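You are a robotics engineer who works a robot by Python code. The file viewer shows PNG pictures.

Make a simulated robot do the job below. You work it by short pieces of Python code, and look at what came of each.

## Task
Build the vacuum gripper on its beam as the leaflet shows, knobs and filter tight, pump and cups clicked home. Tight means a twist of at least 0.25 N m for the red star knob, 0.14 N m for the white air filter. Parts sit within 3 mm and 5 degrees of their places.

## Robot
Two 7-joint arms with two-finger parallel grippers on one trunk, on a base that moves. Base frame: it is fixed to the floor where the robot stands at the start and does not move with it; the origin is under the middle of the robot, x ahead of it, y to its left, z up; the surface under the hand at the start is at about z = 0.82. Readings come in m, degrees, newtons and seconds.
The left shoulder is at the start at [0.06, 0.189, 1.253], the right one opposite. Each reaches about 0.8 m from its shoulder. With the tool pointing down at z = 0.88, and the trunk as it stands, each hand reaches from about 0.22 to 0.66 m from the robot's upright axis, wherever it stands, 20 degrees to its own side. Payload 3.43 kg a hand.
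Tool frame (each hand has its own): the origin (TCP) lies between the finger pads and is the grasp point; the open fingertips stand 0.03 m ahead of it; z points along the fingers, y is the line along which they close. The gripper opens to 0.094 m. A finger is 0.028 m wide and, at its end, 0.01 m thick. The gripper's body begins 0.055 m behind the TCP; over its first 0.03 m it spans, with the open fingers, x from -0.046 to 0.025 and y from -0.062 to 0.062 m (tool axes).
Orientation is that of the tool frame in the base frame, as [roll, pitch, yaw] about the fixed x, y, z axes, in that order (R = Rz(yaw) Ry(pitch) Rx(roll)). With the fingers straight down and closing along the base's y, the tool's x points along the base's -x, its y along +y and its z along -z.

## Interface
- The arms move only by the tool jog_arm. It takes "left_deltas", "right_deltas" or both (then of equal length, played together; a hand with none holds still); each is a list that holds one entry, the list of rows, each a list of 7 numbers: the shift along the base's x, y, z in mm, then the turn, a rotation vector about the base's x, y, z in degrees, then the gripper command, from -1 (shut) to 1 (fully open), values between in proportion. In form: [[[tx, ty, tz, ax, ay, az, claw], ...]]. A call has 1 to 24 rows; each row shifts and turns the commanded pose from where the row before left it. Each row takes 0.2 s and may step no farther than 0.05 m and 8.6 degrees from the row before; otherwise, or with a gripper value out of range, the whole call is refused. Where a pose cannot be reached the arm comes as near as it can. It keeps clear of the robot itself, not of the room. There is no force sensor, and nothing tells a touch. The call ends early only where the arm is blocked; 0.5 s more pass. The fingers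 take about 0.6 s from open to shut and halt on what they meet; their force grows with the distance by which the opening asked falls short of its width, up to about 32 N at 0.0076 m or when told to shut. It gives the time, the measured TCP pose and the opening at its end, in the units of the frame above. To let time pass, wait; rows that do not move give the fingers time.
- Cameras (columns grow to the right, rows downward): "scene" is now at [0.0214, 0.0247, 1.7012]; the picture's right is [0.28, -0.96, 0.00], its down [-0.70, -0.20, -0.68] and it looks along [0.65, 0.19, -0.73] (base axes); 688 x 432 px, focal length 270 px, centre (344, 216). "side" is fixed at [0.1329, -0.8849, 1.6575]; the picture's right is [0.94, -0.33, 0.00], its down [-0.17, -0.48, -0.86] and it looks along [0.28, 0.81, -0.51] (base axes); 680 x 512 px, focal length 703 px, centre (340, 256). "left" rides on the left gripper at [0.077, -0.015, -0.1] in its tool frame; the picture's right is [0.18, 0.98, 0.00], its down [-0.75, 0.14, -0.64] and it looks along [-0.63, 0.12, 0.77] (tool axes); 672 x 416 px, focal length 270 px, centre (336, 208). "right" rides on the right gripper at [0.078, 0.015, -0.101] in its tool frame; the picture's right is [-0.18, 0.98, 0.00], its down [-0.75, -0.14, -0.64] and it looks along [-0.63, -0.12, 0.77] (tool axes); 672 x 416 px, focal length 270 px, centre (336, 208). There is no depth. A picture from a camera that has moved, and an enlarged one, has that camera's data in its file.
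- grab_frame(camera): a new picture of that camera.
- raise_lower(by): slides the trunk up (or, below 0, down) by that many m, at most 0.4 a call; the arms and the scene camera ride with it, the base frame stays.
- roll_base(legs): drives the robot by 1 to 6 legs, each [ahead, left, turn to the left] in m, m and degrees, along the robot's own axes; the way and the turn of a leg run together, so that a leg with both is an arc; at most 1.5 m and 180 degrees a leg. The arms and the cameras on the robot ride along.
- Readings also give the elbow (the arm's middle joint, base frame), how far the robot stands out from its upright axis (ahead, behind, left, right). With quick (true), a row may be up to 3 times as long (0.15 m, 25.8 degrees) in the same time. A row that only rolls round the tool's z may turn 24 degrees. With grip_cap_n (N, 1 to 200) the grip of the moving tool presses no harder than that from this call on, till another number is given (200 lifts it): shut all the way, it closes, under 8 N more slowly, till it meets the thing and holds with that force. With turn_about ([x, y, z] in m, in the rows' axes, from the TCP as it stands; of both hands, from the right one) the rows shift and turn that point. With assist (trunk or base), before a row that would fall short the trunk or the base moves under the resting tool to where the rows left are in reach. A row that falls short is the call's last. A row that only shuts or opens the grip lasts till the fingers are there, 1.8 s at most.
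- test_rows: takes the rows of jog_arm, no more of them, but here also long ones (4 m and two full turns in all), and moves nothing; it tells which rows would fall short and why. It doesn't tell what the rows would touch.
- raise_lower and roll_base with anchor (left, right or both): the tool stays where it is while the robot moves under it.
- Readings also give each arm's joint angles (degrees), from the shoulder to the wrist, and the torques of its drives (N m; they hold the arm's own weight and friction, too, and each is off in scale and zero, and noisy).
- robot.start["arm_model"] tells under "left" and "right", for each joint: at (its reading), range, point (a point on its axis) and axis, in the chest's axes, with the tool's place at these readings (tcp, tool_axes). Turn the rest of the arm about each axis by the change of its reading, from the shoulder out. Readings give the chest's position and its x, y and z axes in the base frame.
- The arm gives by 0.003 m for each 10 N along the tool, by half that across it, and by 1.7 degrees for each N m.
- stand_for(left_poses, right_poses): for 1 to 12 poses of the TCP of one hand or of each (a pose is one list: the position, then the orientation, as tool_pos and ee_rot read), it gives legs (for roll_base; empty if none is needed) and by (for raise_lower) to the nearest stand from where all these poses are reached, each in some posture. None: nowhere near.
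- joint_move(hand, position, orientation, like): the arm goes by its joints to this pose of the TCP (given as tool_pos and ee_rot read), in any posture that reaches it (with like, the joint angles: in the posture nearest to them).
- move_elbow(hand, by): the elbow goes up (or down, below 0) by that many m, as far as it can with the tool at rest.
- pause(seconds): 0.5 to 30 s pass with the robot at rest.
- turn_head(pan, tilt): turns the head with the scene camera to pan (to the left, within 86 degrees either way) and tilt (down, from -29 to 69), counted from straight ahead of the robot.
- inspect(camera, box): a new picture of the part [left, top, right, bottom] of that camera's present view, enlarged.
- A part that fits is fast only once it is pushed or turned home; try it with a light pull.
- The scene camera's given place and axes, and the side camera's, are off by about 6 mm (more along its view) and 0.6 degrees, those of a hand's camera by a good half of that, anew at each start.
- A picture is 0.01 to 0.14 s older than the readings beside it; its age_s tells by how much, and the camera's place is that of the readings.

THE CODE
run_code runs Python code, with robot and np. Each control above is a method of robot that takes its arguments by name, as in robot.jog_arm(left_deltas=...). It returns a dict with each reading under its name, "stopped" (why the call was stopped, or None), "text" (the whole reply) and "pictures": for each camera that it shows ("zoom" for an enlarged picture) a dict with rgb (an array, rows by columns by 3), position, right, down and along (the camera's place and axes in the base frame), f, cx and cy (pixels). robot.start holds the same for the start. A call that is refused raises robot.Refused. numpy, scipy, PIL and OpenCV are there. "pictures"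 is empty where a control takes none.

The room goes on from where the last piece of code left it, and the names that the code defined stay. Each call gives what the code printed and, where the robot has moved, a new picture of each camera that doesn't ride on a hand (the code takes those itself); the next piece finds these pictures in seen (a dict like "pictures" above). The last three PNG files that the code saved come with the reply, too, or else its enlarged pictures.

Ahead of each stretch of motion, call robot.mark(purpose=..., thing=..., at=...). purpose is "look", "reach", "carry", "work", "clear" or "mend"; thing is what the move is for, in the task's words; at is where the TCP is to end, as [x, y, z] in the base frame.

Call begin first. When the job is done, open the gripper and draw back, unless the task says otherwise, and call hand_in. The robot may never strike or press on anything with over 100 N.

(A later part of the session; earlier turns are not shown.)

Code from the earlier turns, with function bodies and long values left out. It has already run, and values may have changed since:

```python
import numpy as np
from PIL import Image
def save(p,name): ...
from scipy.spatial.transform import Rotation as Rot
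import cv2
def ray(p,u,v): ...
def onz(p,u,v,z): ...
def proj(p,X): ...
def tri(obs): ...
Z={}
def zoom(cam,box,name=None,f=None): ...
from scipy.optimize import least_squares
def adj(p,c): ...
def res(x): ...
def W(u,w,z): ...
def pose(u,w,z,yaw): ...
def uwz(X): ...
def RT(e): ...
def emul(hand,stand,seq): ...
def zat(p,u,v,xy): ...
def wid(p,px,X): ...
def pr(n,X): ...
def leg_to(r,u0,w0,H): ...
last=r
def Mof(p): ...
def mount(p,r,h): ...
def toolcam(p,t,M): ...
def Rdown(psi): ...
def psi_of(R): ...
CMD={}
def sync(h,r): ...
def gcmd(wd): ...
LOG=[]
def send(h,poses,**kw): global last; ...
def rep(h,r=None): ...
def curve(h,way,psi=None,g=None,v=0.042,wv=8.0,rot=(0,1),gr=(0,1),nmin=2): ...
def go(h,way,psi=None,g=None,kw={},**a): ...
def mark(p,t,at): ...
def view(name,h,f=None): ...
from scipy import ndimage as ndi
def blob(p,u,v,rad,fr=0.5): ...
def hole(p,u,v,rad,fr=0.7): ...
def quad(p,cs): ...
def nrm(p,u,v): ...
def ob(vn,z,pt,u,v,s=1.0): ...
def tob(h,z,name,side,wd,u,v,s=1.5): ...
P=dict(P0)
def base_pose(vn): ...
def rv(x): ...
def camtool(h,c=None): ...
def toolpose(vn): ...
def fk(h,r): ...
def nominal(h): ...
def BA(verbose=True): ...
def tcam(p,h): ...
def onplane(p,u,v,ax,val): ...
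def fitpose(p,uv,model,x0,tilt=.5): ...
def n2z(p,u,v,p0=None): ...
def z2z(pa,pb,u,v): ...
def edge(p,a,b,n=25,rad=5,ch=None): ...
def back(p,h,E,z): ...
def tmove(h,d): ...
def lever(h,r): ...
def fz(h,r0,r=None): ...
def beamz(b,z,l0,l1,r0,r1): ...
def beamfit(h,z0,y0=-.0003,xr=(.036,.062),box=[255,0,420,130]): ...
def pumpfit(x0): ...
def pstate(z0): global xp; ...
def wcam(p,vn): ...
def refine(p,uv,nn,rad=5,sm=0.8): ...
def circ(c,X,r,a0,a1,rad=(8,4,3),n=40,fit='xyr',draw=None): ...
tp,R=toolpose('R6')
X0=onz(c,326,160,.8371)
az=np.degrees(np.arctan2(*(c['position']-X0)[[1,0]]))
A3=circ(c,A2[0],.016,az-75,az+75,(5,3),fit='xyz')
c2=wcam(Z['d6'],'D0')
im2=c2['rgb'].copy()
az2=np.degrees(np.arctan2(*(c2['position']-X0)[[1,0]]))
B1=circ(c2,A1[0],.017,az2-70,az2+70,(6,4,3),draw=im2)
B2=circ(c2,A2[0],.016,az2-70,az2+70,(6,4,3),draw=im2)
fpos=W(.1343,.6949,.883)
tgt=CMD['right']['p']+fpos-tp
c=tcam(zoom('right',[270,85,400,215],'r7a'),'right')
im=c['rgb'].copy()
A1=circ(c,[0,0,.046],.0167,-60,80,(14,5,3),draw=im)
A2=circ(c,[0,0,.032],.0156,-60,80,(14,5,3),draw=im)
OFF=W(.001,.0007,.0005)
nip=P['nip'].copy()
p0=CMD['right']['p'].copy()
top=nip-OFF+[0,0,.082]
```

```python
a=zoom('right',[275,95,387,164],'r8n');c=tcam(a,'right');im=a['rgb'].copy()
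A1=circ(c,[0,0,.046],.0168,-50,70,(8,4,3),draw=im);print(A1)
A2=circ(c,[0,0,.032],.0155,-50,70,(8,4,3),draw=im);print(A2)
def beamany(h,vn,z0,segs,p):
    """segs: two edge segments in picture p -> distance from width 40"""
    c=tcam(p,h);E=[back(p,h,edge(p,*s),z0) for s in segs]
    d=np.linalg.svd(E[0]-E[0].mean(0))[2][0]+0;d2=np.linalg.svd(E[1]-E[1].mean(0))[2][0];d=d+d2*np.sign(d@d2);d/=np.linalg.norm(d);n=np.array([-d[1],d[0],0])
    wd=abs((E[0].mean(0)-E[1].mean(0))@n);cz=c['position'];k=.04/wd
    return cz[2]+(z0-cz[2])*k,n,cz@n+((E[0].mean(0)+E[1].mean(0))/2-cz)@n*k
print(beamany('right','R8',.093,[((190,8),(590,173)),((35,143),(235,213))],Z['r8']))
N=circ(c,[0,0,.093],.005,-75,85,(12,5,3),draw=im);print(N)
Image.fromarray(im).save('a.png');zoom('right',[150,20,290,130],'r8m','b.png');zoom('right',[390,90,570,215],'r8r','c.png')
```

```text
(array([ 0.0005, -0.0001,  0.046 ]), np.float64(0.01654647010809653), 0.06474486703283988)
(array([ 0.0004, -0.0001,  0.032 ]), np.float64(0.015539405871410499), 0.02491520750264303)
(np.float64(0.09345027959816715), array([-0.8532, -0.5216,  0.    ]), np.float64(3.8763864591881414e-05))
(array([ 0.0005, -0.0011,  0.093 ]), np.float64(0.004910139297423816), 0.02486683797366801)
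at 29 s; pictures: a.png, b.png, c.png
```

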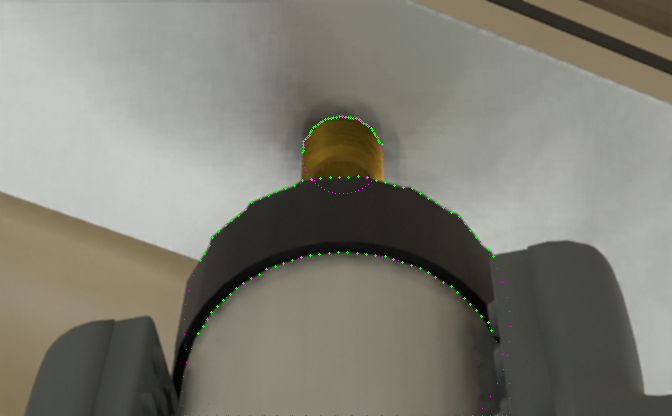

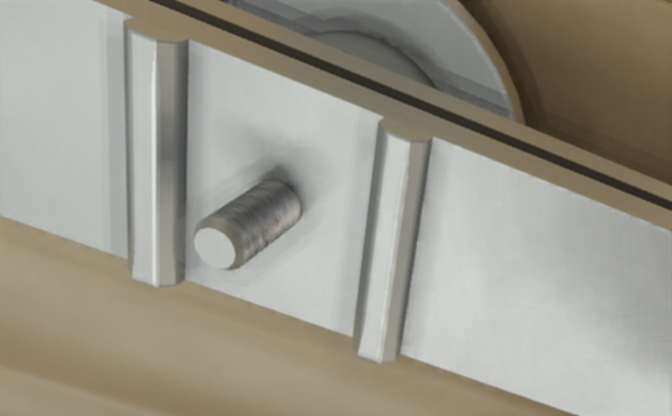

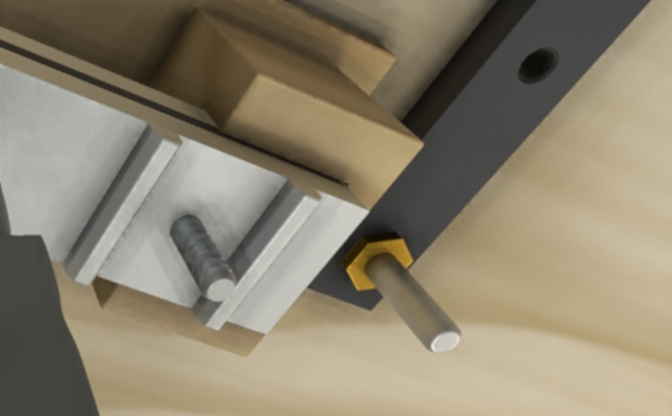

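```python
for k,z,u,v in[('studM','r8m',214.5,247.5),('studR','r8r',220.5,289.5),('barS_hole','r8r',538.5,65.5),('S_pin2','r8r',445,341.5)]: ob('R8',z,k,u,v,1.2)
BA();tp,R=toolpose('R8');pr('tp',tp);print(uwz(R[:,2]),R.T@(P['nip']-tp)*1000)
for k in('studL','studM','studR','nip'): pr(k,P[k])
mark('work','air filter',P['nip']+[0,0,.035])
pA=CMD['right']['p']+R@np.array([-.00012,-.00104,0]);zd=R[:,2]
go('right',[pA+zd*.015,pA+zd*.032],v=.012);rfree=last
go('right',[pA+zd*.040],v=.003);print(fz('right',rfree))
p=zoom('right',[200,40,470,210],'r9','a.png')
```

```text
right [ 0.76  1.29 -2.27] [-0.12  0.12 -0.02] +- [0.51 0.31 0.94] [0.08 0.1  0.07]
left [ 6.86  0.29 -5.3 ] [ 0.35 -0.13  0.31] +- [1.68 1.45 2.02] [0.17 0.21 0.12]
rms 0.4 big [] tool max 1.9 ex 0.6
{'D0': [0.0, 0.2, 0.0], 'L0': [-0.3, -0.3, -0.4], 'L1': [0.1, 0.1, 0.8], 'R0': [-0.3, 0.7, 1.4], 'R1': [0.7, 0.1, -0.2], 'R2': [0.3, -0.1, -0.8], 'R3': [-0.1, -0.1, 0.0], 'R4': [0.5, -0.6, -0.3], 'R6': [-0.3, -0.2, 0.4], 'R8': [-0.5, 0.3, -0.6], 'S0': [-0.1, -0.2, 0.0], 'S1': [-0.0, 0.0, 0.0]}
tp [ 56.6 441.1 985.5]
[ 0.0071  0.0016 -1.    ] [ 0.4391 -0.9182 81.0773]
studL [-213.9  441.   920.2]
studM [-34.3 441.1 920. ]
studR [146.  441.6 920.1]
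nip [ 56.2 441.1 904.4]
t 30.1 cmd [ 54.3 439.9 953.3] 212.0 err [ 0.9  0.1 -0.5] [ 0.13 -0.39 -0.15] w 0.0292 tq [0.34, -8.38, -7.06, -1.19, -0.01, -0.07, 0.1] J7 -150.7
t 31.1 cmd [ 54.4 439.9 945.3] 212.0 err [1.  0.6 0.9] [ 0.13 -0.39 -0.15] w 0.0292 tq [-0.13, -8.37, -7.48, -0.77, 0.01, -0.25, 0.07] J7 -149.8
[ 0.  -2.1 10.6]
at 31 s; pictures: scene, side, a.png
```

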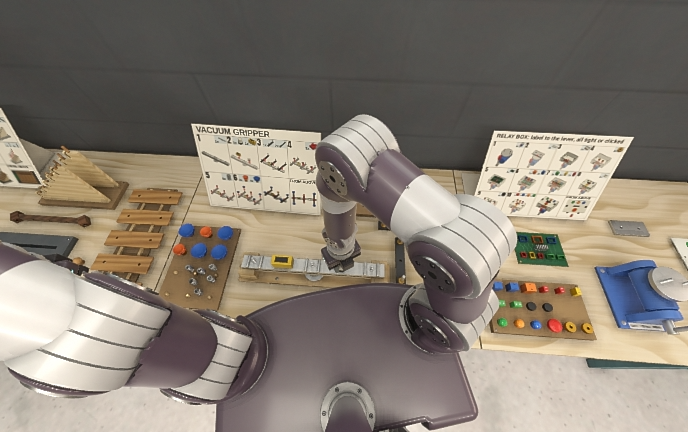

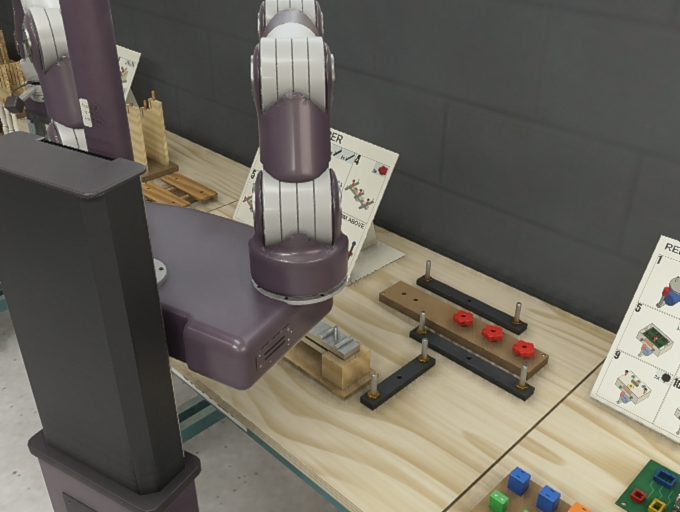

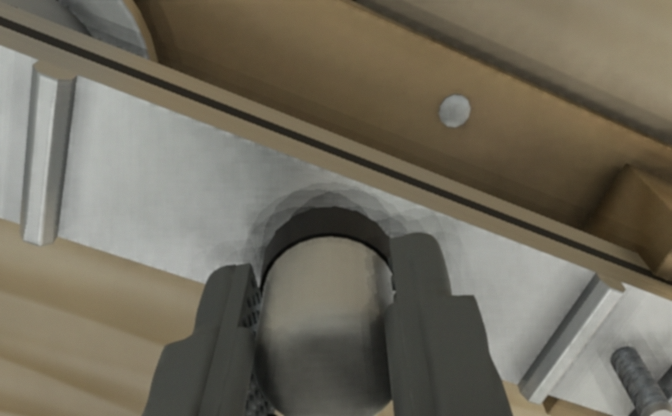

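```python
import itertools
def handmask(c,wd,part=None,dil=6):
    m=np.zeros(c['rgb'].shape[:2],np.uint8)
    def hull(X): cv2.fillConvexPoly(m,cv2.convexHull(np.clip(proj(c,np.array(X)),-5000,5000).astype(np.int32)),1)
    for s in(-1,1):
        hull([[x,s*(wd/2+y),z] for x,y,z in itertools.product((-.0145,.0145),(-.002,.011),(.0,.0305))])
        hull([[x,s*(wd/2+y),z] for x,y,z in itertools.product((-.016,.016),(-.003,.017),(-.056,.003))])
    hull([[x,y,z] for x,y,z in itertools.product((-.046,.026),(-.052,.052),(-.095,-.054))])
    if part is not None: hull(part)
    return ndi.binary_dilation(m,iterations=dil)
def cyl(r,z0,z1,x=0,y=0): return [[x+r*np.cos(a),y+r*np.sin(a),z] for a in np.arange(0,6.3,.3) for z in(z0,z1)]
ZB=.8927;WB=.4411
def linefit(h,p,segs,x0,part=None,f=None,free=(0,1,2,3),rads=(8,4,3)):
    """segs: list of (A,B) in bench (u,w,z); x=(u,w,z,psi) of the tool; fits x to the picture"""
    c=tcam(p,h);m=handmask(c,last[h+'_width'],part);tilt=RT(last[h+'_ee_rot']);x=np.array(x0,float);free=list(free)
    Rt=(Rot.from_euler('z',-((psi_of(tilt)-x[3]+180)%360-180),degrees=True)*tilt).as_matrix()
    def totool(X,x): return (X-W(*x[:3]))@(rv([0,0,np.radians(x[3]-x0[3])])@Rt)
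    A=[];Dd=[]
    for a,b in segs:
        a=W(*a);b=W(*b);n=max(3,int(np.linalg.norm(b-a)/.0015))
        for t in np.linspace(0,1,n): A.append(a+(b-a)*t);Dd.append((b-a)/np.linalg.norm(b-a))
    A=np.array(A);Dd=np.array(Dd);H,Wd=m.shape
    for rd in rads:
        uv=proj(c,totool(A,x));ok=(uv[:,0]>8)&(uv[:,0]<Wd-8)&(uv[:,1]>8)&(uv[:,1]<H-8);ok[ok]=~m[uv[ok,1].astype(int),uv[ok,0].astype(int)]
        T=proj(c,totool(A+Dd*.001,x))-uv;T/=np.linalg.norm(T,axis=1)[:,None];Nn=np.c_[-T[:,1],T[:,0]][ok]
        E,S=refine(c,uv[ok],Nn,rd)
        def res(y):
            xx=x.copy();xx[free]=y;return np.r_[((proj(c,totool(A[ok],xx))-E)*Nn).sum(1)/.4,((xx-x0)/[.004,.004,.004,1])[free]]
        s=least_squares(res,x[free],loss='cauchy',x_scale=np.array([.001,.001,.001,.2])[free]);x[free]=s.x
    if f:
        im=p['rgb'].copy()
        for e,q in zip(E,s.fun): cv2.circle(im,(int(e[0]),int(e[1])),1,(0,255,0) if abs(q)<2.5 else (255,0,0),-1)
        Image.fromarray(im).save(f)
    return x,ok.sum(),float(np.mean(np.abs(s.fun)<2.5))
def beamsegs(u0,u1): return [((u0,WB+s*.02,ZB),(u1,WB+s*.02,ZB)) for s in(-1,1)]
def here(h): return np.r_[uwz(CMD[h]['p']+OFF),CMD[h]['psi']]
x,n,q=linefit('right',Z['r9'],beamsegs(-.005,.115),here('right'),cyl(.018,0,.047),'a.png',free=(1,2,3));print(x,n,q,'gap',(x[2]-ZB-.046)*1000)
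x,n,q=linefit('right',Z['r8'],beamsegs(-.005,.115),np.r_[uwz(tp),212],cyl(.018,0,.047),'b.png',free=(1,2,3));print(x,n,q,'gap',(x[2]-ZB-.046)*1000)
```

```text
[  0.0554   0.4401   0.9467 211.5796] 100 0.9902912621359223 gap 8.014155435826439
[  0.0566   0.4409   0.9862 211.5609] 96 1.0 gap 47.50843005510712
at 31 s; pictures: a.png, b.png
```

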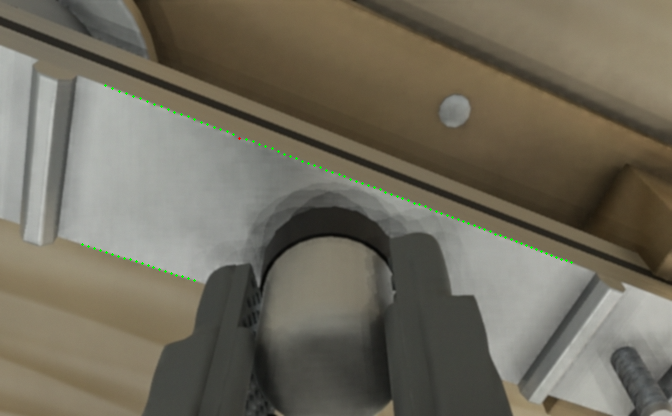

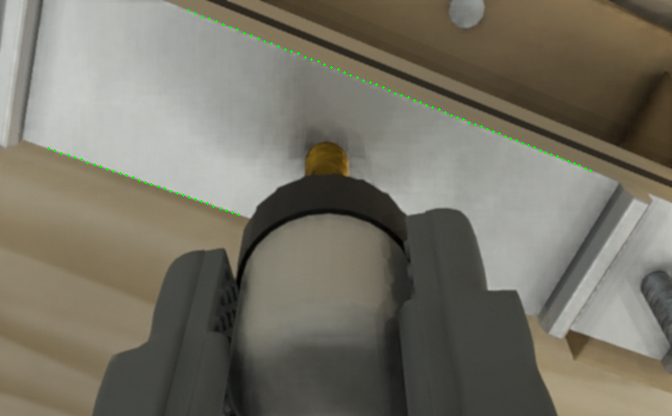

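```python
def fstate(f=None):
    p=zoom('right',[200,20,470,210]);x,n,q=linefit('right',p,beamsegs(-.005,.115),here('right'),cyl(.018,0,.047),f,free=(1,2,3))
    print('w %.2f psi %.2f gap %.2f cmdgap %.2f'%(x[1]*1000,x[3],(x[2]-ZB-.046)*1000,(CMD['right']['p'][2]+.0009-ZB-.046)*1000),n,round(q,2));return x
go('right',[pA+zd*.0435],v=.003);print(fz('right',rfree));fstate('a.png')
```

```text
t 31.7 cmd [ 54.4 439.9 941.8] 212.0 err [1.4 0.6 1. ] [ 0.02 -0.22 -0.15] w 0.0292 tq [-0.09, -7.46, -6.99, -0.06, 0.03, 0.15, 0.07] J7 -150.3
[ 3.6  0.4 31.1]
w 440.80 psi 211.59 gap 4.98 cmdgap 3.96 99 0.98
at 32 s; pictures: scene, side, a.png
```

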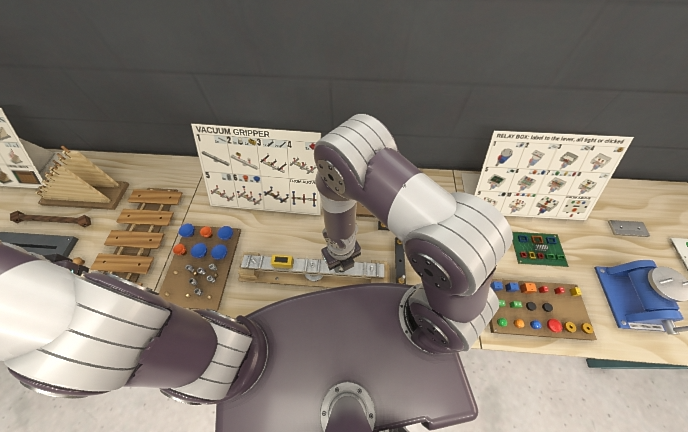

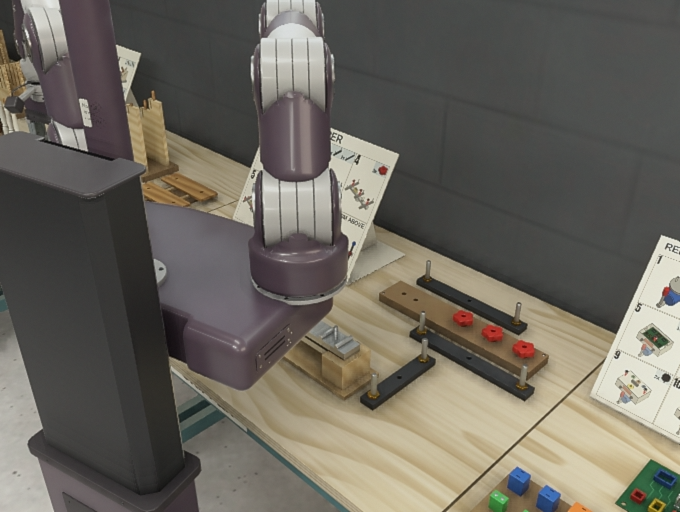

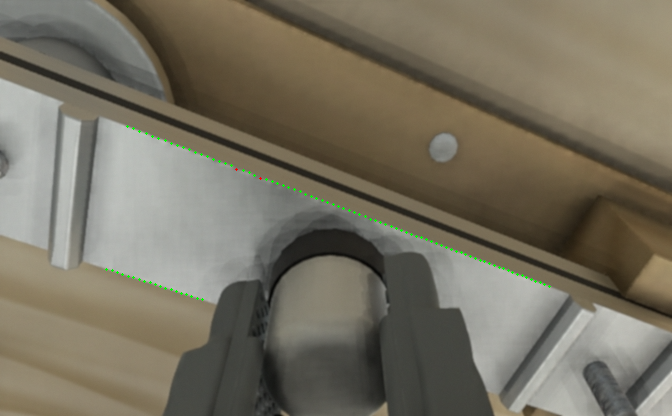

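```python
def turnrows(h,dpsi,dz,ecc,step=18,g=None,shift=np.zeros(3)):
    c=CMD[h];g=c['g'] if g is None else g;e=np.r_[ecc,0]/1000.;ax=c['p']+c['R'].apply(e)
    for n in range(1,40):
        if n<=2: s=np.arange(1,n+1)/n
        else:
            w_=np.ones(n);w_[0]=w_[-1]=.55;s=np.cumsum(w_)/w_.sum()
        if np.max(np.diff(np.r_[0,s]))*abs(dpsi)<=step: break
    return [(ax+np.array([0,0,dz*t])+shift*t-Rdown(c['psi']+dpsi*t).apply(e),c['psi']+dpsi*t,g) for t in s]
def turn(h,dpsi,dz,ecc,step=18,g=None,shift=np.zeros(3),**kw):
    ps=turnrows(h,dpsi,dz,ecc,step,g,shift)
    try: r=send(h,ps,**kw)
    except robot.Refused as ex:
        print('refused:',ex);r=send(h,ps,quick=True,**kw)
    rep(h);return r
ECC=np.array([.6,-.1])
turn('right',-120,-.0007,ECC);print(fz('right',rfree));fstate('a.png')
```

```text
t 33.7 cmd [ 53.4 440.2 941.1] 92.0 err [1.5 1.7 1.7] [-0.    0.   -0.05] w 0.0292 tq [-0.07, -8.52, -4.8, 0.21, 0.31, -0.04, -0.09] J7 -43.2
[-0.5 12.9 94.8]
w 440.93 psi 91.93 gap 4.24 cmdgap 3.26 71 1.0
at 34 s; pictures: scene, side, a.png
```

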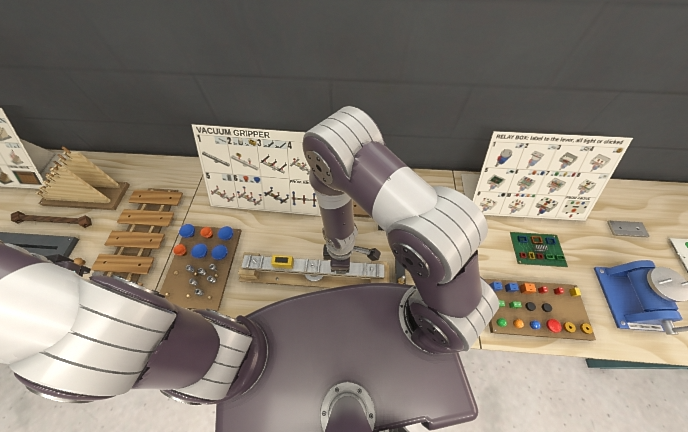

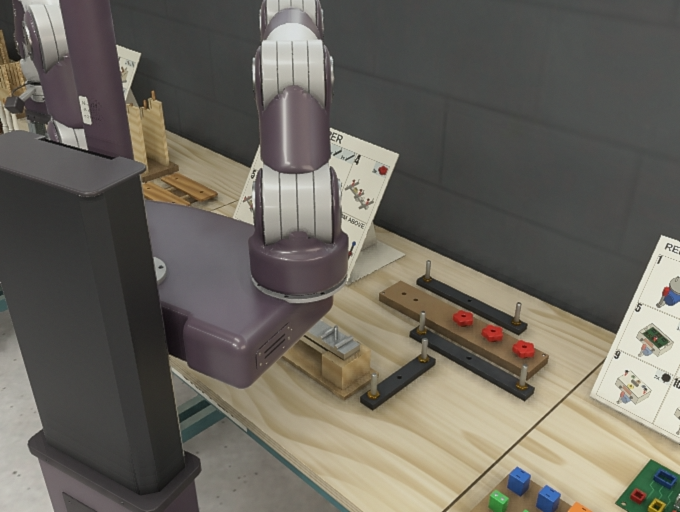

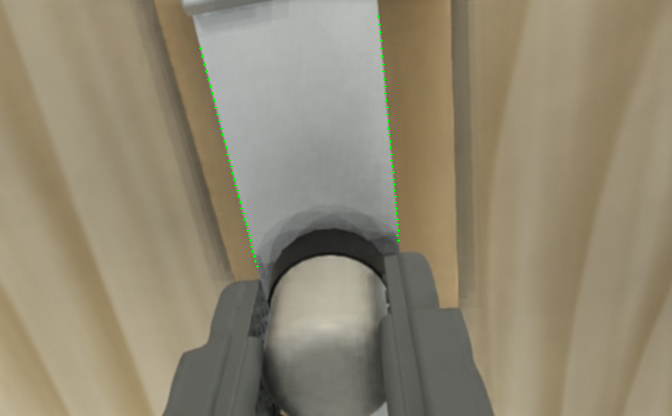

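```python
print(last['right_joint angles'],last['text'].split('\n')[13])
turn('right',-110,-.0011,ECC);fstate('a.png');print(last['right_joint angles'])
```

```text
[-34.3, 30.5, 37.4, 116.4, 0.0, -4.5, -43.2] right joints allow a turn about the tool's z of: [210.0, -290.0]
t 35.7 cmd [ 54.1 441.  940. ] -18.0 err [0.8 1.9 2.7] [ 0.06 -0.13 -0.15] w 0.0292 tq [-0.35, -8.34, -4.91, -0.45, -0.01, -0.21, 0.09] J7 66.1
w 441.77 psi -18.26 gap 3.55 cmdgap 2.16 100 1.0
[-33.9, 31.7, 36.2, 117.0, 0.5, -5.0, 66.1]
at 36 s; pictures: scene, side, a.png
```

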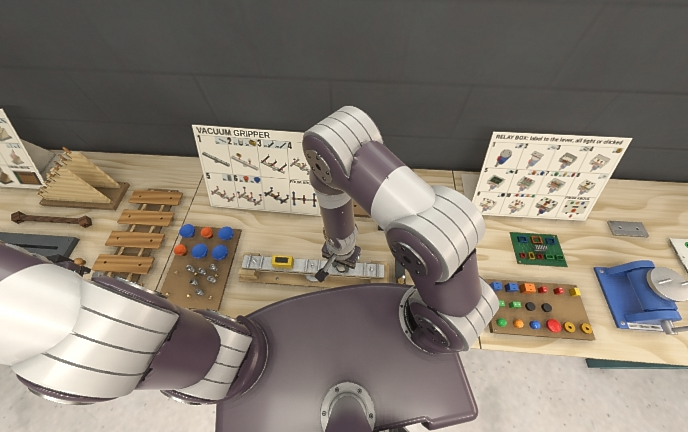

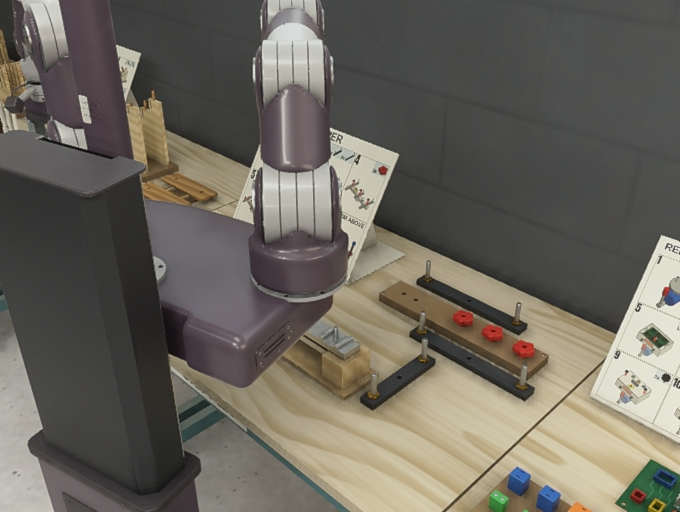

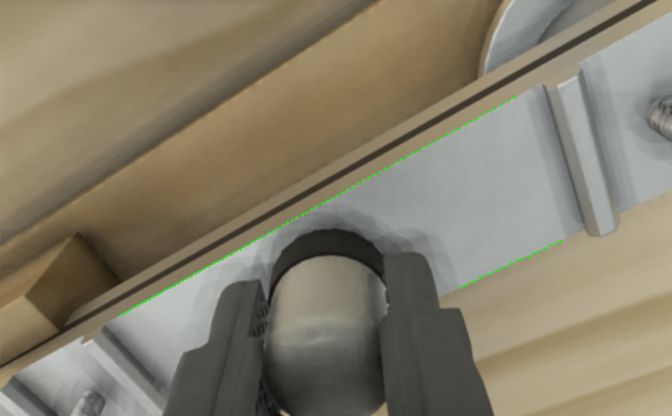

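```python
turn('right',-96,-.0004,ECC);x=fstate()
# let go, wind back, grip again
c=CMD['right'];send('right',[(c['p']+[0,0,.001],c['psi'],gcmd(.044))])
turn('right',322,0,ECC,step=23)
c=CMD['right'];send('right',[(c['p'].copy(),c['psi'],-1)]);rep('right');fstate('a.png');print(last['right_joint angles'])
a=zoom('right',[275,95,387,164]);c=tcam(a,'right')
print(circ(c,[0,0,.032],.0155,-50,70,(8,4,3),fit='xyz'))
```

```text
t 37.4 cmd [ 54.6 440.2 939.6] -114.0 err [1.4 1.2 2.2] [-0.04 -0.09 -0.05] w 0.0292 tq [-0.6, -7.73, -4.82, -0.19, 0.04, -0.01, 0.07] J7 163.1
w 441.06 psi -114.17 gap 3.64 cmdgap 1.76 70 0.99
t 41.8 cmd [ 54.4 439.9 940.6] 208.0 err [2.  0.6 0. ] [-0.13 -0.18  0.05] w 0.0446 tq [0.43, -8.81, -6.65, -0.82, -0.06, -0.05, 0.03] J7 -126.4
t 42.6 cmd [ 54.4 439.9 940.6] 208.0 err [0.8 1.3 0.1] [-0.08 -0.27  0.25] w 0.0322 tq [-0.29, -9.74, -6.89, -0.6, 0.05, -0.11, 0.09] J7 -126.4
w 441.13 psi 208.12 gap 1.72 cmdgap 2.76 95 0.99
[-34.2, 21.8, 52.5, 106.0, -33.1, 0.1, -126.4]
(array([ 0.0003, -0.0001,  0.0298]), 0.0155, 0.022721927994864832)
at 43 s; pictures: scene, side, a.png
```

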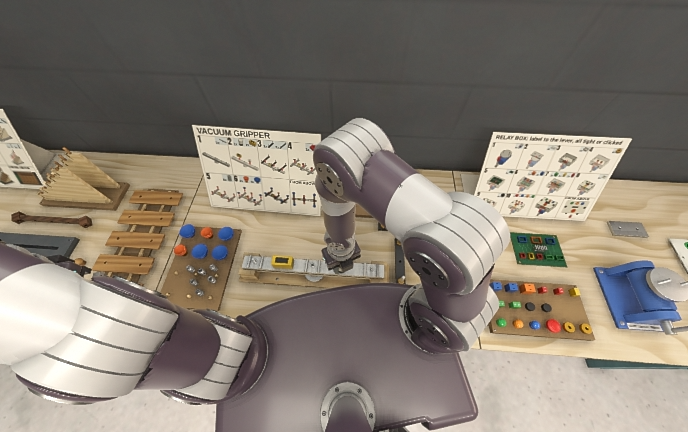

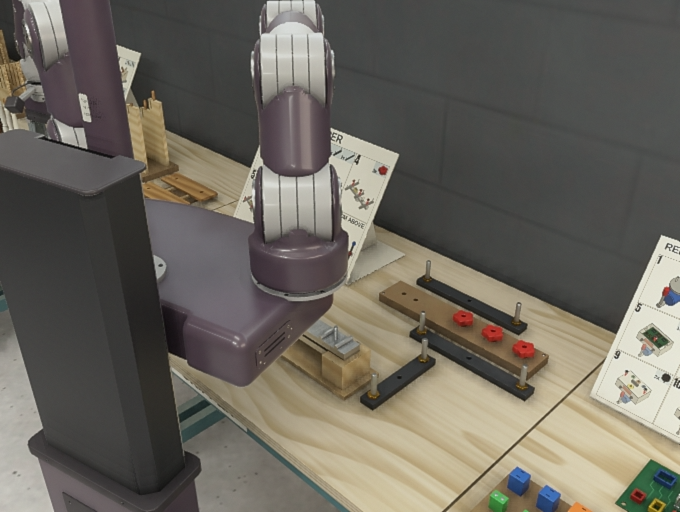

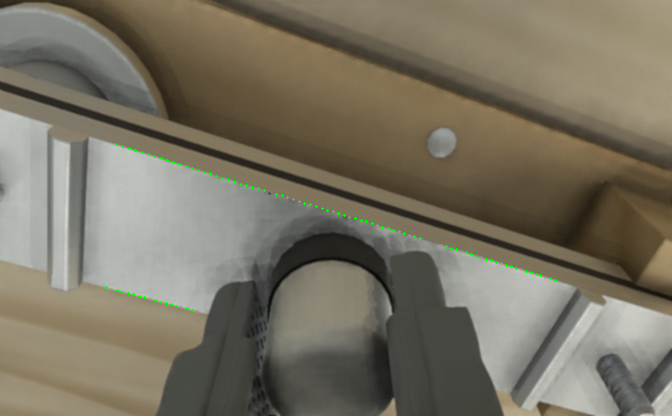

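```python
print([l for l in last['text'].split('\n') if 'allow' in l])
def collar():
    a=zoom('right',[275,95,387,164]);c=tcam(a,'right');return circ(c,[.0004,0,.031],.0155,-50,70,(8,4,3),fit='xyz')[0]
print(circ(tcam(Z['r8n'],'right'),[0,0,.032],.0155,-50,70,(8,4,3),fit='xyz'))
ECC=np.array([.3,-.1])
turn('right',-330,-.0013,ECC,step=22);fstate();print(collar(),last['right_joint angles']);print([l for l in last['text'].split('\n') if 'allow' in l])
```

```text
["right joints allow a turn about the tool's z of: [360.0, -170.0]"]
(array([ 0.0008, -0.0001,  0.0314]), 0.0155, 0.025056259568968616)
t 46.2 cmd [ 54.4 440.  939.3] -122.0 err [ 2.   0.7 -0.2] [ 0.03 -0.14 -0.15] w 0.0322 tq [-0.51, -9.6, -7.57, -1.23, 0.1, 0.1, 0.15] J7 51.0
w 441.25 psi -122.11 gap 0.42 cmdgap 1.46 67 0.91
[ 0.0002 -0.0001  0.03  ] [-34.2, 20.8, 53.9, 105.2, 119.9, -0.1, 51.0]
["right joints allow a turn about the tool's z of: [160.0, -360.0]"]
at 46 s; pictures: scene, side, 145_zoom.png, 146_zoom.png
```

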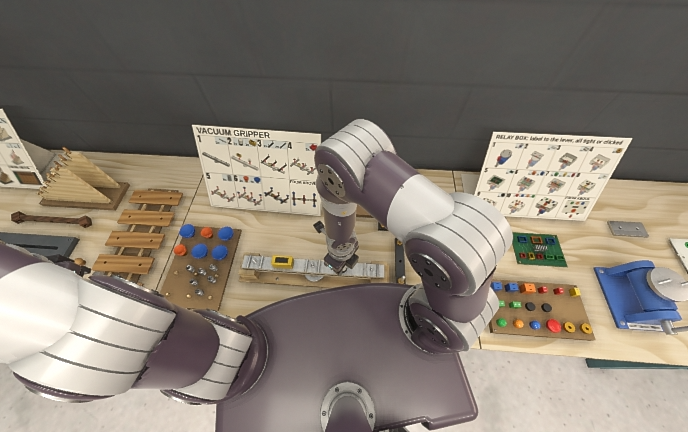

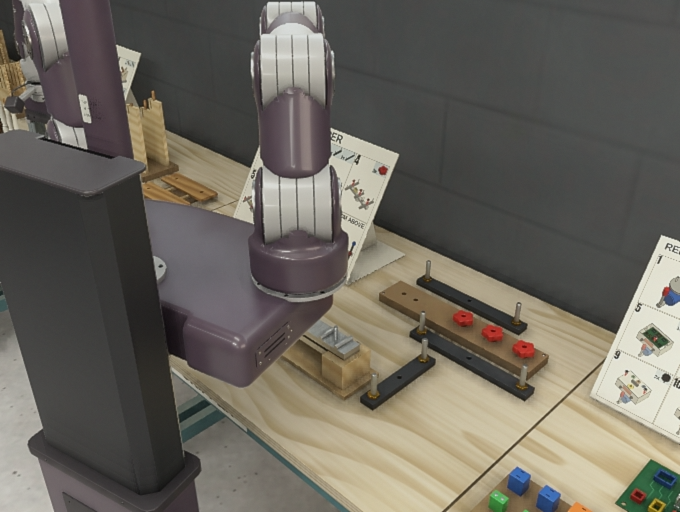

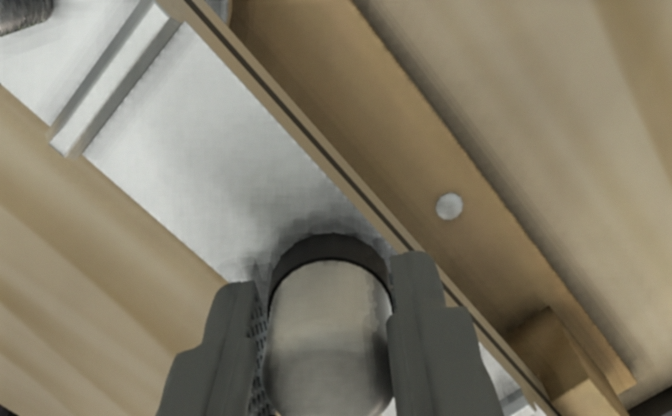

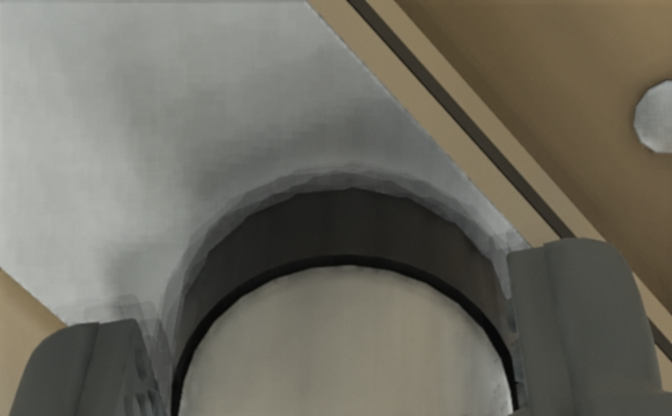

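```python
turn('right',-145,-.0007,ECC,step=22);x=fstate();cz=collar();print('true gap',(x[2]-ZB-cz[2]-.014)*1000,last['right_joint angles']);print([l for l in last['text'].split('\n') if 'allow' in l])
```

```text
t 48.2 cmd [ 53.8 440.  938.6] -267.0 err [ 0.9  1.2 -0.4] [0.   0.   0.25] w 0.0322 tq [-0.15, -9.64, -6.6, -0.97, 0.0, -0.18, 0.14] J7 150.5
w 440.88 psi -266.85 gap -0.43 cmdgap 0.76 68 1.0
true gap 1.4148421764995558 [-34.2, 21.8, 52.7, 105.7, 165.0, 0.3, 150.5]
["right joints allow a turn about the tool's z of: [20.0, -360.0]"]
at 48 s; pictures: scene, side, 149_zoom.png, 150_zoom.png
```

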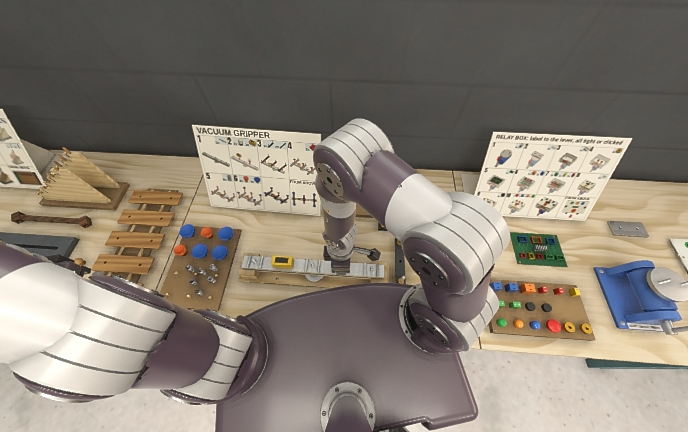

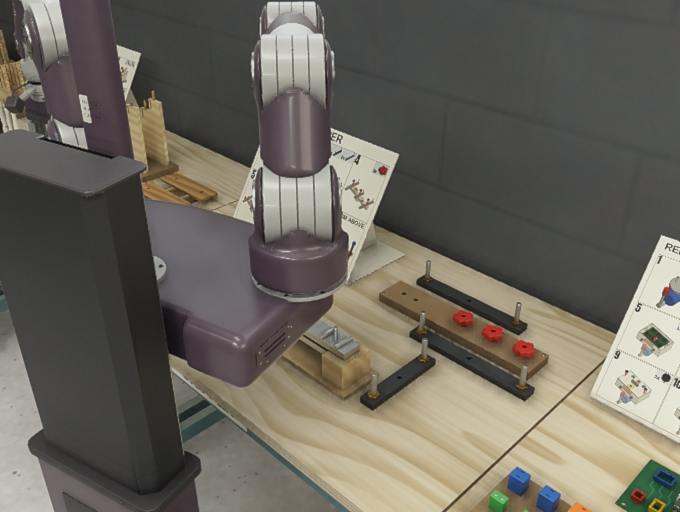

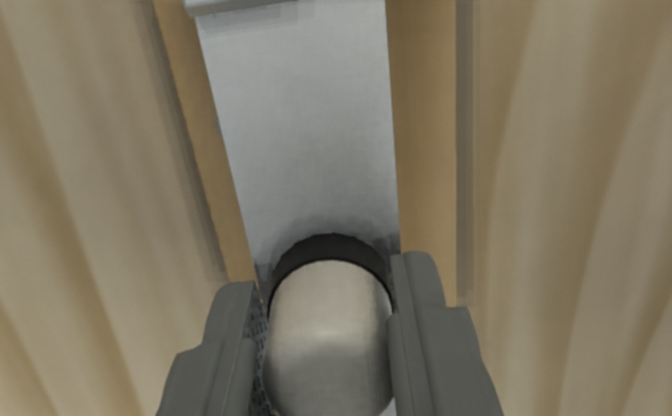

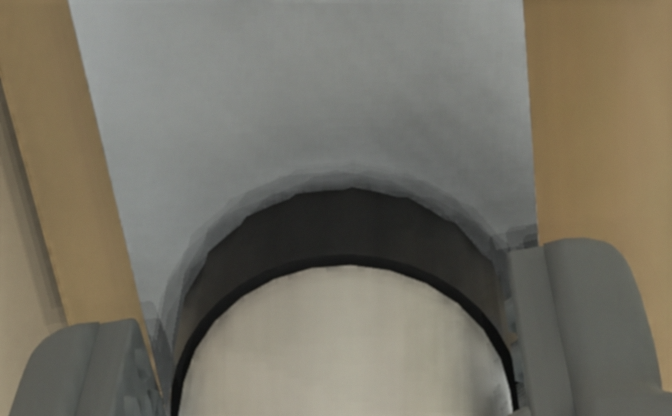

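```python
c=CMD['right'];send('right',[(c['p'].copy(),c['psi'],gcmd(.044))])
turn('right',390,.0028,ECC,step=23)
c=CMD['right'];send('right',[(c['p'].copy(),c['psi'],-1)],grip_cap_n=15);rep('right')
def fs2():
    x=fstate();cz=collar();print('true gap %.2f'%((x[2]-ZB-cz[2]-.014)*1000),np.round(cz*1000,1),last['right_joint angles'])
fs2()
turn('right',-180,-.0009,ECC,step=20);fs2()
```

```text
t 52.8 cmd [ 53.9 439.8 941.4] 123.0 err [1.6 0.5 0. ] [-0.2  -0.25  0.45] w 0.0443 tq [-0.08, -9.11, -6.4, -0.8, 0.1, 0.01, 0.12] J7 -43.8
t 54.3 cmd [ 53.9 439.8 941.4] 123.0 err [1.  0.5 1.7] [-0.31 -0.08  0.15] w 0.0297 tq [-0.24, -9.45, -6.53, -0.73, 0.04, -0.02, 0.17] J7 -43.7
w 440.14 psi 123.18 gap 1.52 cmdgap 3.56 68 0.94
true gap 4.05 [ 2.4  0.2 29.5] [-34.2, 22.2, 51.4, 106.9, -30.8, -0.5, -43.7]
t 56.7 cmd [ 54.3 440.3 940.5] -57.0 err [1.9 0.6 0. ] [ 0.16 -0.25  0.05] w 0.0297 tq [-0.84, -7.71, -6.31, 0.46, 0.11, 0.74, 0.1] J7 48.7
w 441.87 psi -57.09 gap 1.05 cmdgap 2.66 69 0.97
true gap 2.46 [ 1.8  0.1 30.6] [-34.1, 21.2, 52.6, 106.4, 57.1, -0.2, 48.7]
at 57 s; pictures: scene, side, 156_zoom.png, 158_zoom.png, 159_zoom.png
```

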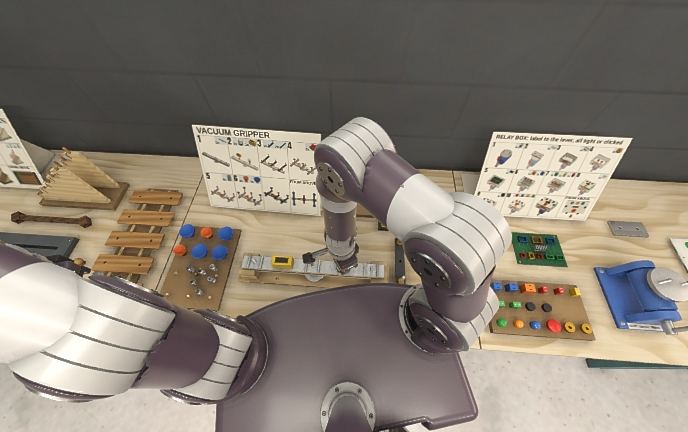

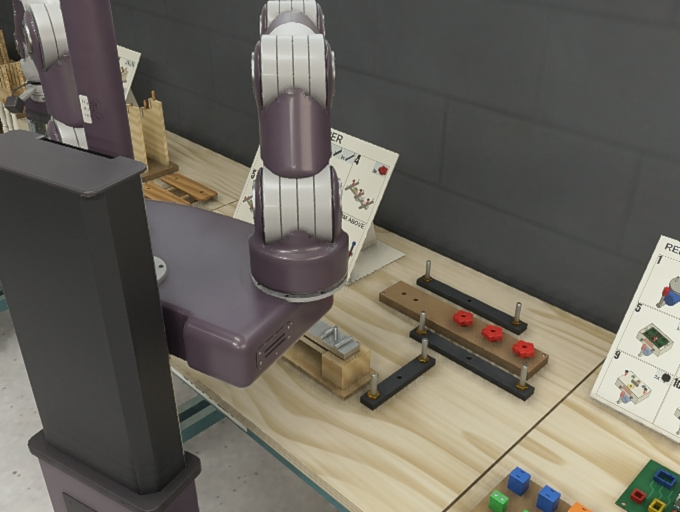

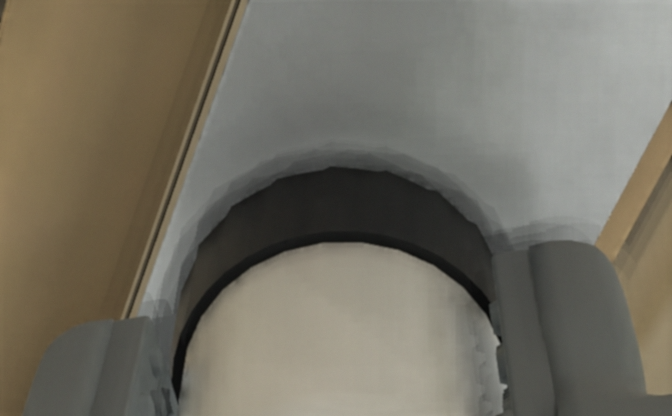

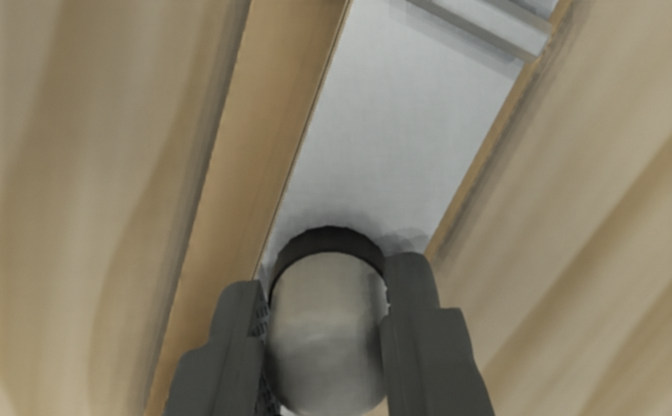

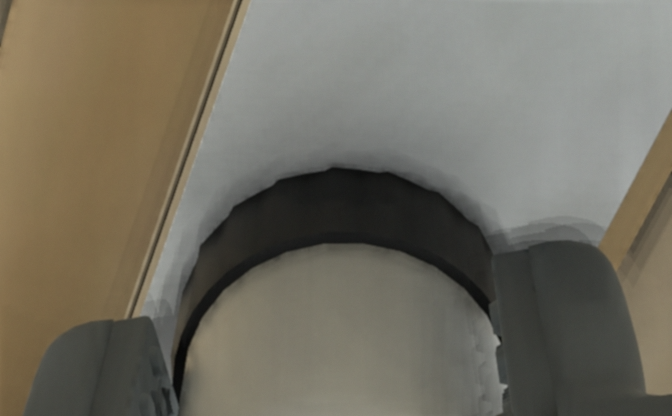

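```python
ECC=np.array([.7,0.]);TQ=[]
for i in range(7):
    turn('right',-24,-.0001,ECC,step=13)
    t=last['right_joint torques'];TQ.append((t[4],t[6]))
    if t[6]>0.24: break
fstate();a=zoom('right',[275,95,387,164],'fc','a.png');print(last['right_joint angles'])
```

```text
t 57.4 cmd [ 54.4 440.1 940.4] -81.0 err [1.9 0.5 0. ] [ 0.13 -0.18  0.15] w 0.0297 tq [-0.09, -8.81, -7.42, -0.79, 0.08, 0.38, 0.15] J7 60.6
t 58.1 cmd [ 54.4 439.8 940.3] -105.0 err [2.4 0.7 2.2] [-0.08 -0.29 -0.05] w 0.0297 tq [-0.8, -9.3, -8.0, -1.37, 0.1, 0.33, 0.12] J7 72.8
t 59.0 cmd [ 54.3 439.5 940.2] -129.0 err [2.4 0.6 2.2] [-0.19 -0.23 -0.15] w 0.0297 tq [-0.72, -9.75, -7.87, -2.03, 0.12, 0.0, 0.14] J7 85.0
t 59.7 cmd [ 54.1 439.3 940.1] -153.0 err [2.  0.3 0.8] [-0.27 -0.14  0.55] w 0.0297 tq [-0.68, -9.74, -6.93, -0.96, 0.24, 0.27, 0.34] J7 96.7
w 440.67 psi -152.46 gap 1.83 cmdgap 2.26 98 0.96
[-34.2, 21.6, 52.1, 106.6, 104.5, 0.1, 96.7]
at 60 s; pictures: scene, side, a.png
```

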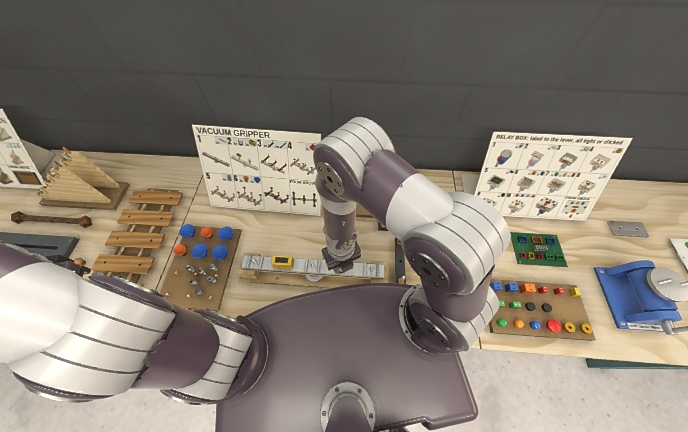

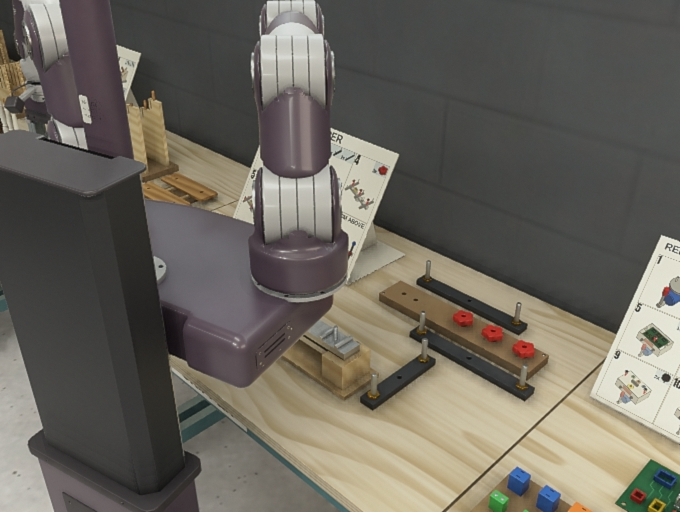

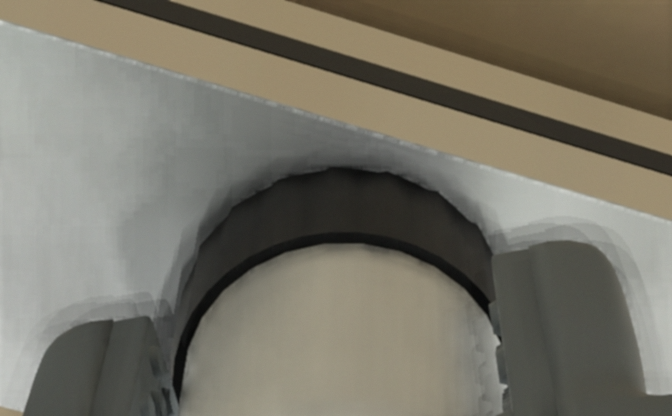

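```python
turn('right',-3,0,ECC);fstate();a=zoom('right',[275,95,387,164],'fc2','a.png')
print(np.mean([l[3]['right_joint torques'][6] for l in LOG[:12]]),np.mean([l[3]['right_joint torques'][4] for l in LOG[:12]]))
```

```text
t 60.2 cmd [ 54.  439.3 940.1] -156.0 err [2.  0.3 0.8] [-0.27 -0.12  0.95] w 0.0297 tq [0.01, -9.32, -6.94, -0.83, 0.29, 0.22, 0.34] J7 98.1
w 440.65 psi -154.97 gap 1.82 cmdgap 2.26 97 0.95
0.08333333333333333 0.06333333333333332
at 60 s; pictures: scene, side, a.png
```

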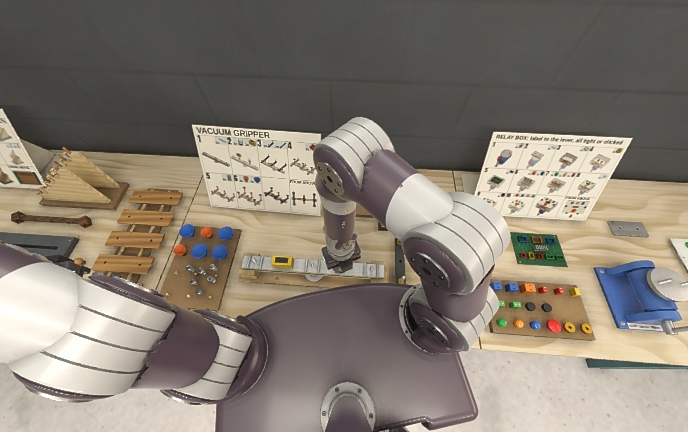

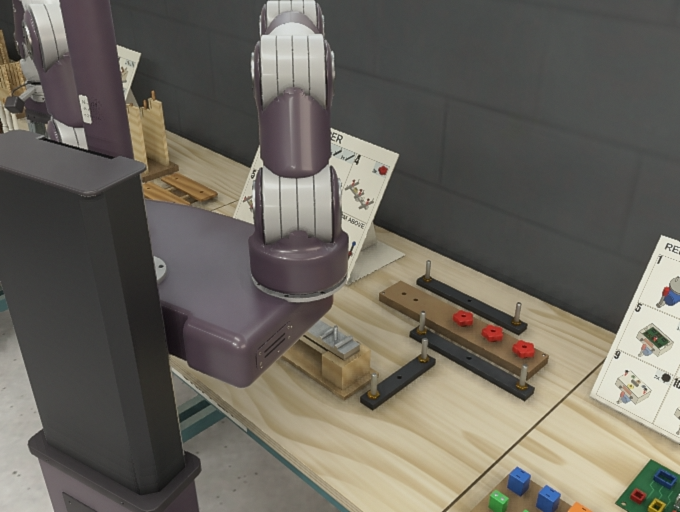

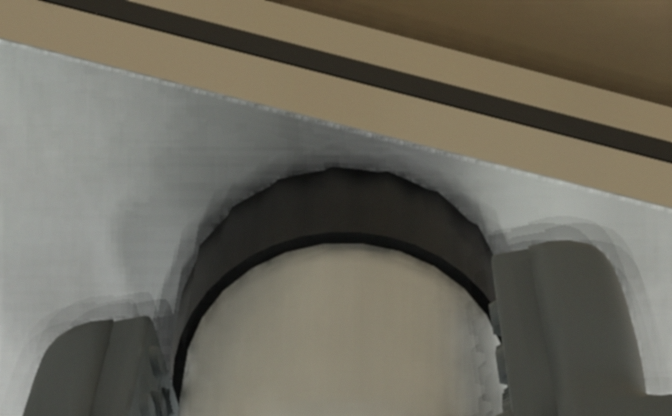

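```python
cD=wcam(seen['side'],'D0');hd=np.radians(40.3);ex=np.array([np.cos(hd),np.sin(hd),0]);ey=np.array([-np.sin(hd),np.cos(hd),0]);o0=np.array([.1878,.0003,0])
for uv in[(243,389),(243,352),(320,322),(332,300)]:
    o,d=ray(cD,*uv);t=(-.26-(o-o0)@ey)/(d@ey);X=o+d*t;print(uv,(X-o0)@ex,X[2])
cS=wcam(seen['scene'],'S1')
for uv in[(260,312),(300,294),(340,285),(400,284)]: print(uv,uwz(onz(cS,*uv,1.14)))
def rows_of(h,poses):
    c=CMD[h];p=c['p'];R=c['R'];rows=[]
    for q,ps,g in poses:
        Rn=Rdown(ps); rows.append([float(v) for v in list((q-p)*1000)+list((Rn*R.inv()).as_rotvec(degrees=True))+[g]]); p=q;R=Rn
    return rows
def test(h,poses): print(len(poses),robot.test_rows(**{h+'_deltas':[rows_of(h,poses)]})['text'])
for k in('barA_hole','barB_hole','barS_hole','A_pin1','A_pin2','B_pin1','B_pin2','S_pin1','S_pin2'): pr(k,P[k])
p0=CMD['right']['p'].copy()
test('right',curve('right',[p0+[0,0,.08],W(.25,.58,1.02),W(.341,.632,.93)],psi=-90,rot=(0,.5)))
```

```text
(243, 389) -0.16416177505876994 1.1467296616547369
(243, 352) -0.15883806429179023 1.1935753033301064
(320, 322) -0.006973503089988969 1.1368665325608853
(332, 300) 0.022335448429220337 1.1528653636234476
(260, 312) [-0.0866  0.2568  1.14  ]
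(300, 294) [-0.0141  0.2969  1.14  ]
(340, 285) [0.0646 0.3208 1.14  ]
(400, 284) [0.1869 0.3318 1.14  ]
barA_hole [302.1 632.2 831.6]
barB_hole [190.9 786.5 831.6]
barS_hole [247.3 500.1 831.6]
A_pin1 [190.9 631.7 878.4]
A_pin2 [413.8 632.4 879.2]
B_pin1 [ 78.6 786.8 877.3]
B_pin2 [302.1 787.9 877.7]
S_pin1 [246.8 568.  878.7]
S_pin2 [247.5 432.  878.7]
23 every row is in reach
at 60 s; pictures: scene, side
```

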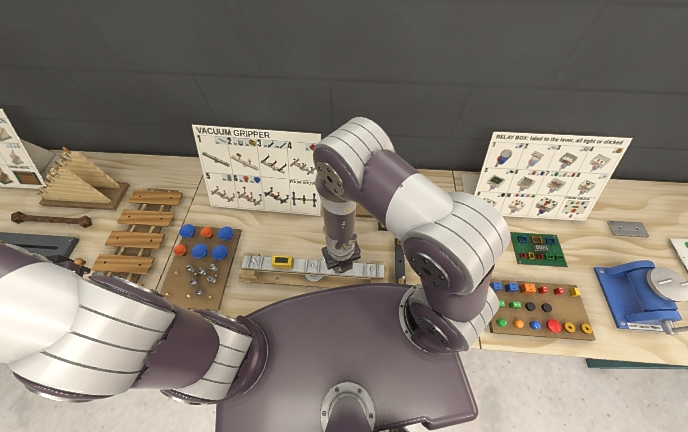

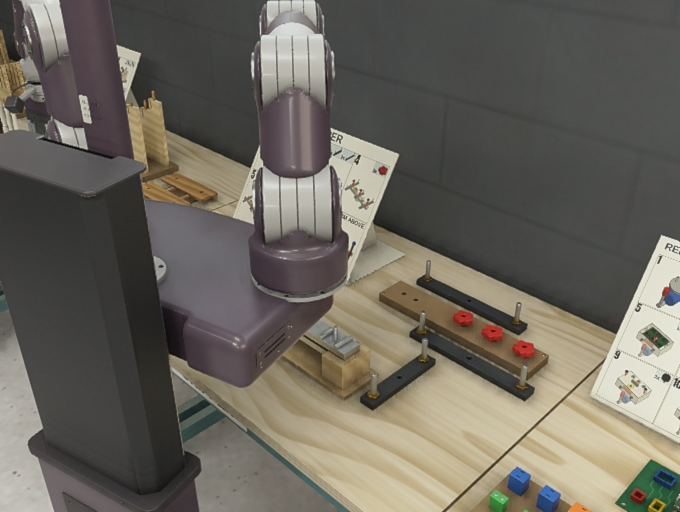

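```python
c=CMD['right'];mark('clear','air filter',c['p']+[0,0,.06])
send('right',[(c['p'].copy(),c['psi'],gcmd(.046))],grip_cap_n=200)
OFF=W(.0013,.0007,.0005)
mark('reach','long cross bar',W(.342,.632,.8515))
go('right',[p0+[0,0,.085],W(.25,.58,1.02),W(.342,.632,.925)-OFF],psi=-90,rot=(0,.5),g=gcmd(.036),gr=(.4,.8))
print(last['right_joint angles'])
view('R10','right','a.png');zoom('right',[230,30,440,260],'r10','b.png');zoom('scene',[295,225,410,297],None,'c.png')
```

```text
t 66.5 cmd [340.7 631.3 924.5] -90.0 err [1.8 0.2 0.4] [-0.1  -0.    0.05] w 0.0358 tq [0.81, -13.31, -7.14, -1.69, -0.05, -0.07, 0.06] J7 74.8
[29.4, 64.1, -10.2, 116.5, 0.2, 9.7, 74.8]
at 66 s; pictures: scene, side, a.png, b.png, c.png
```

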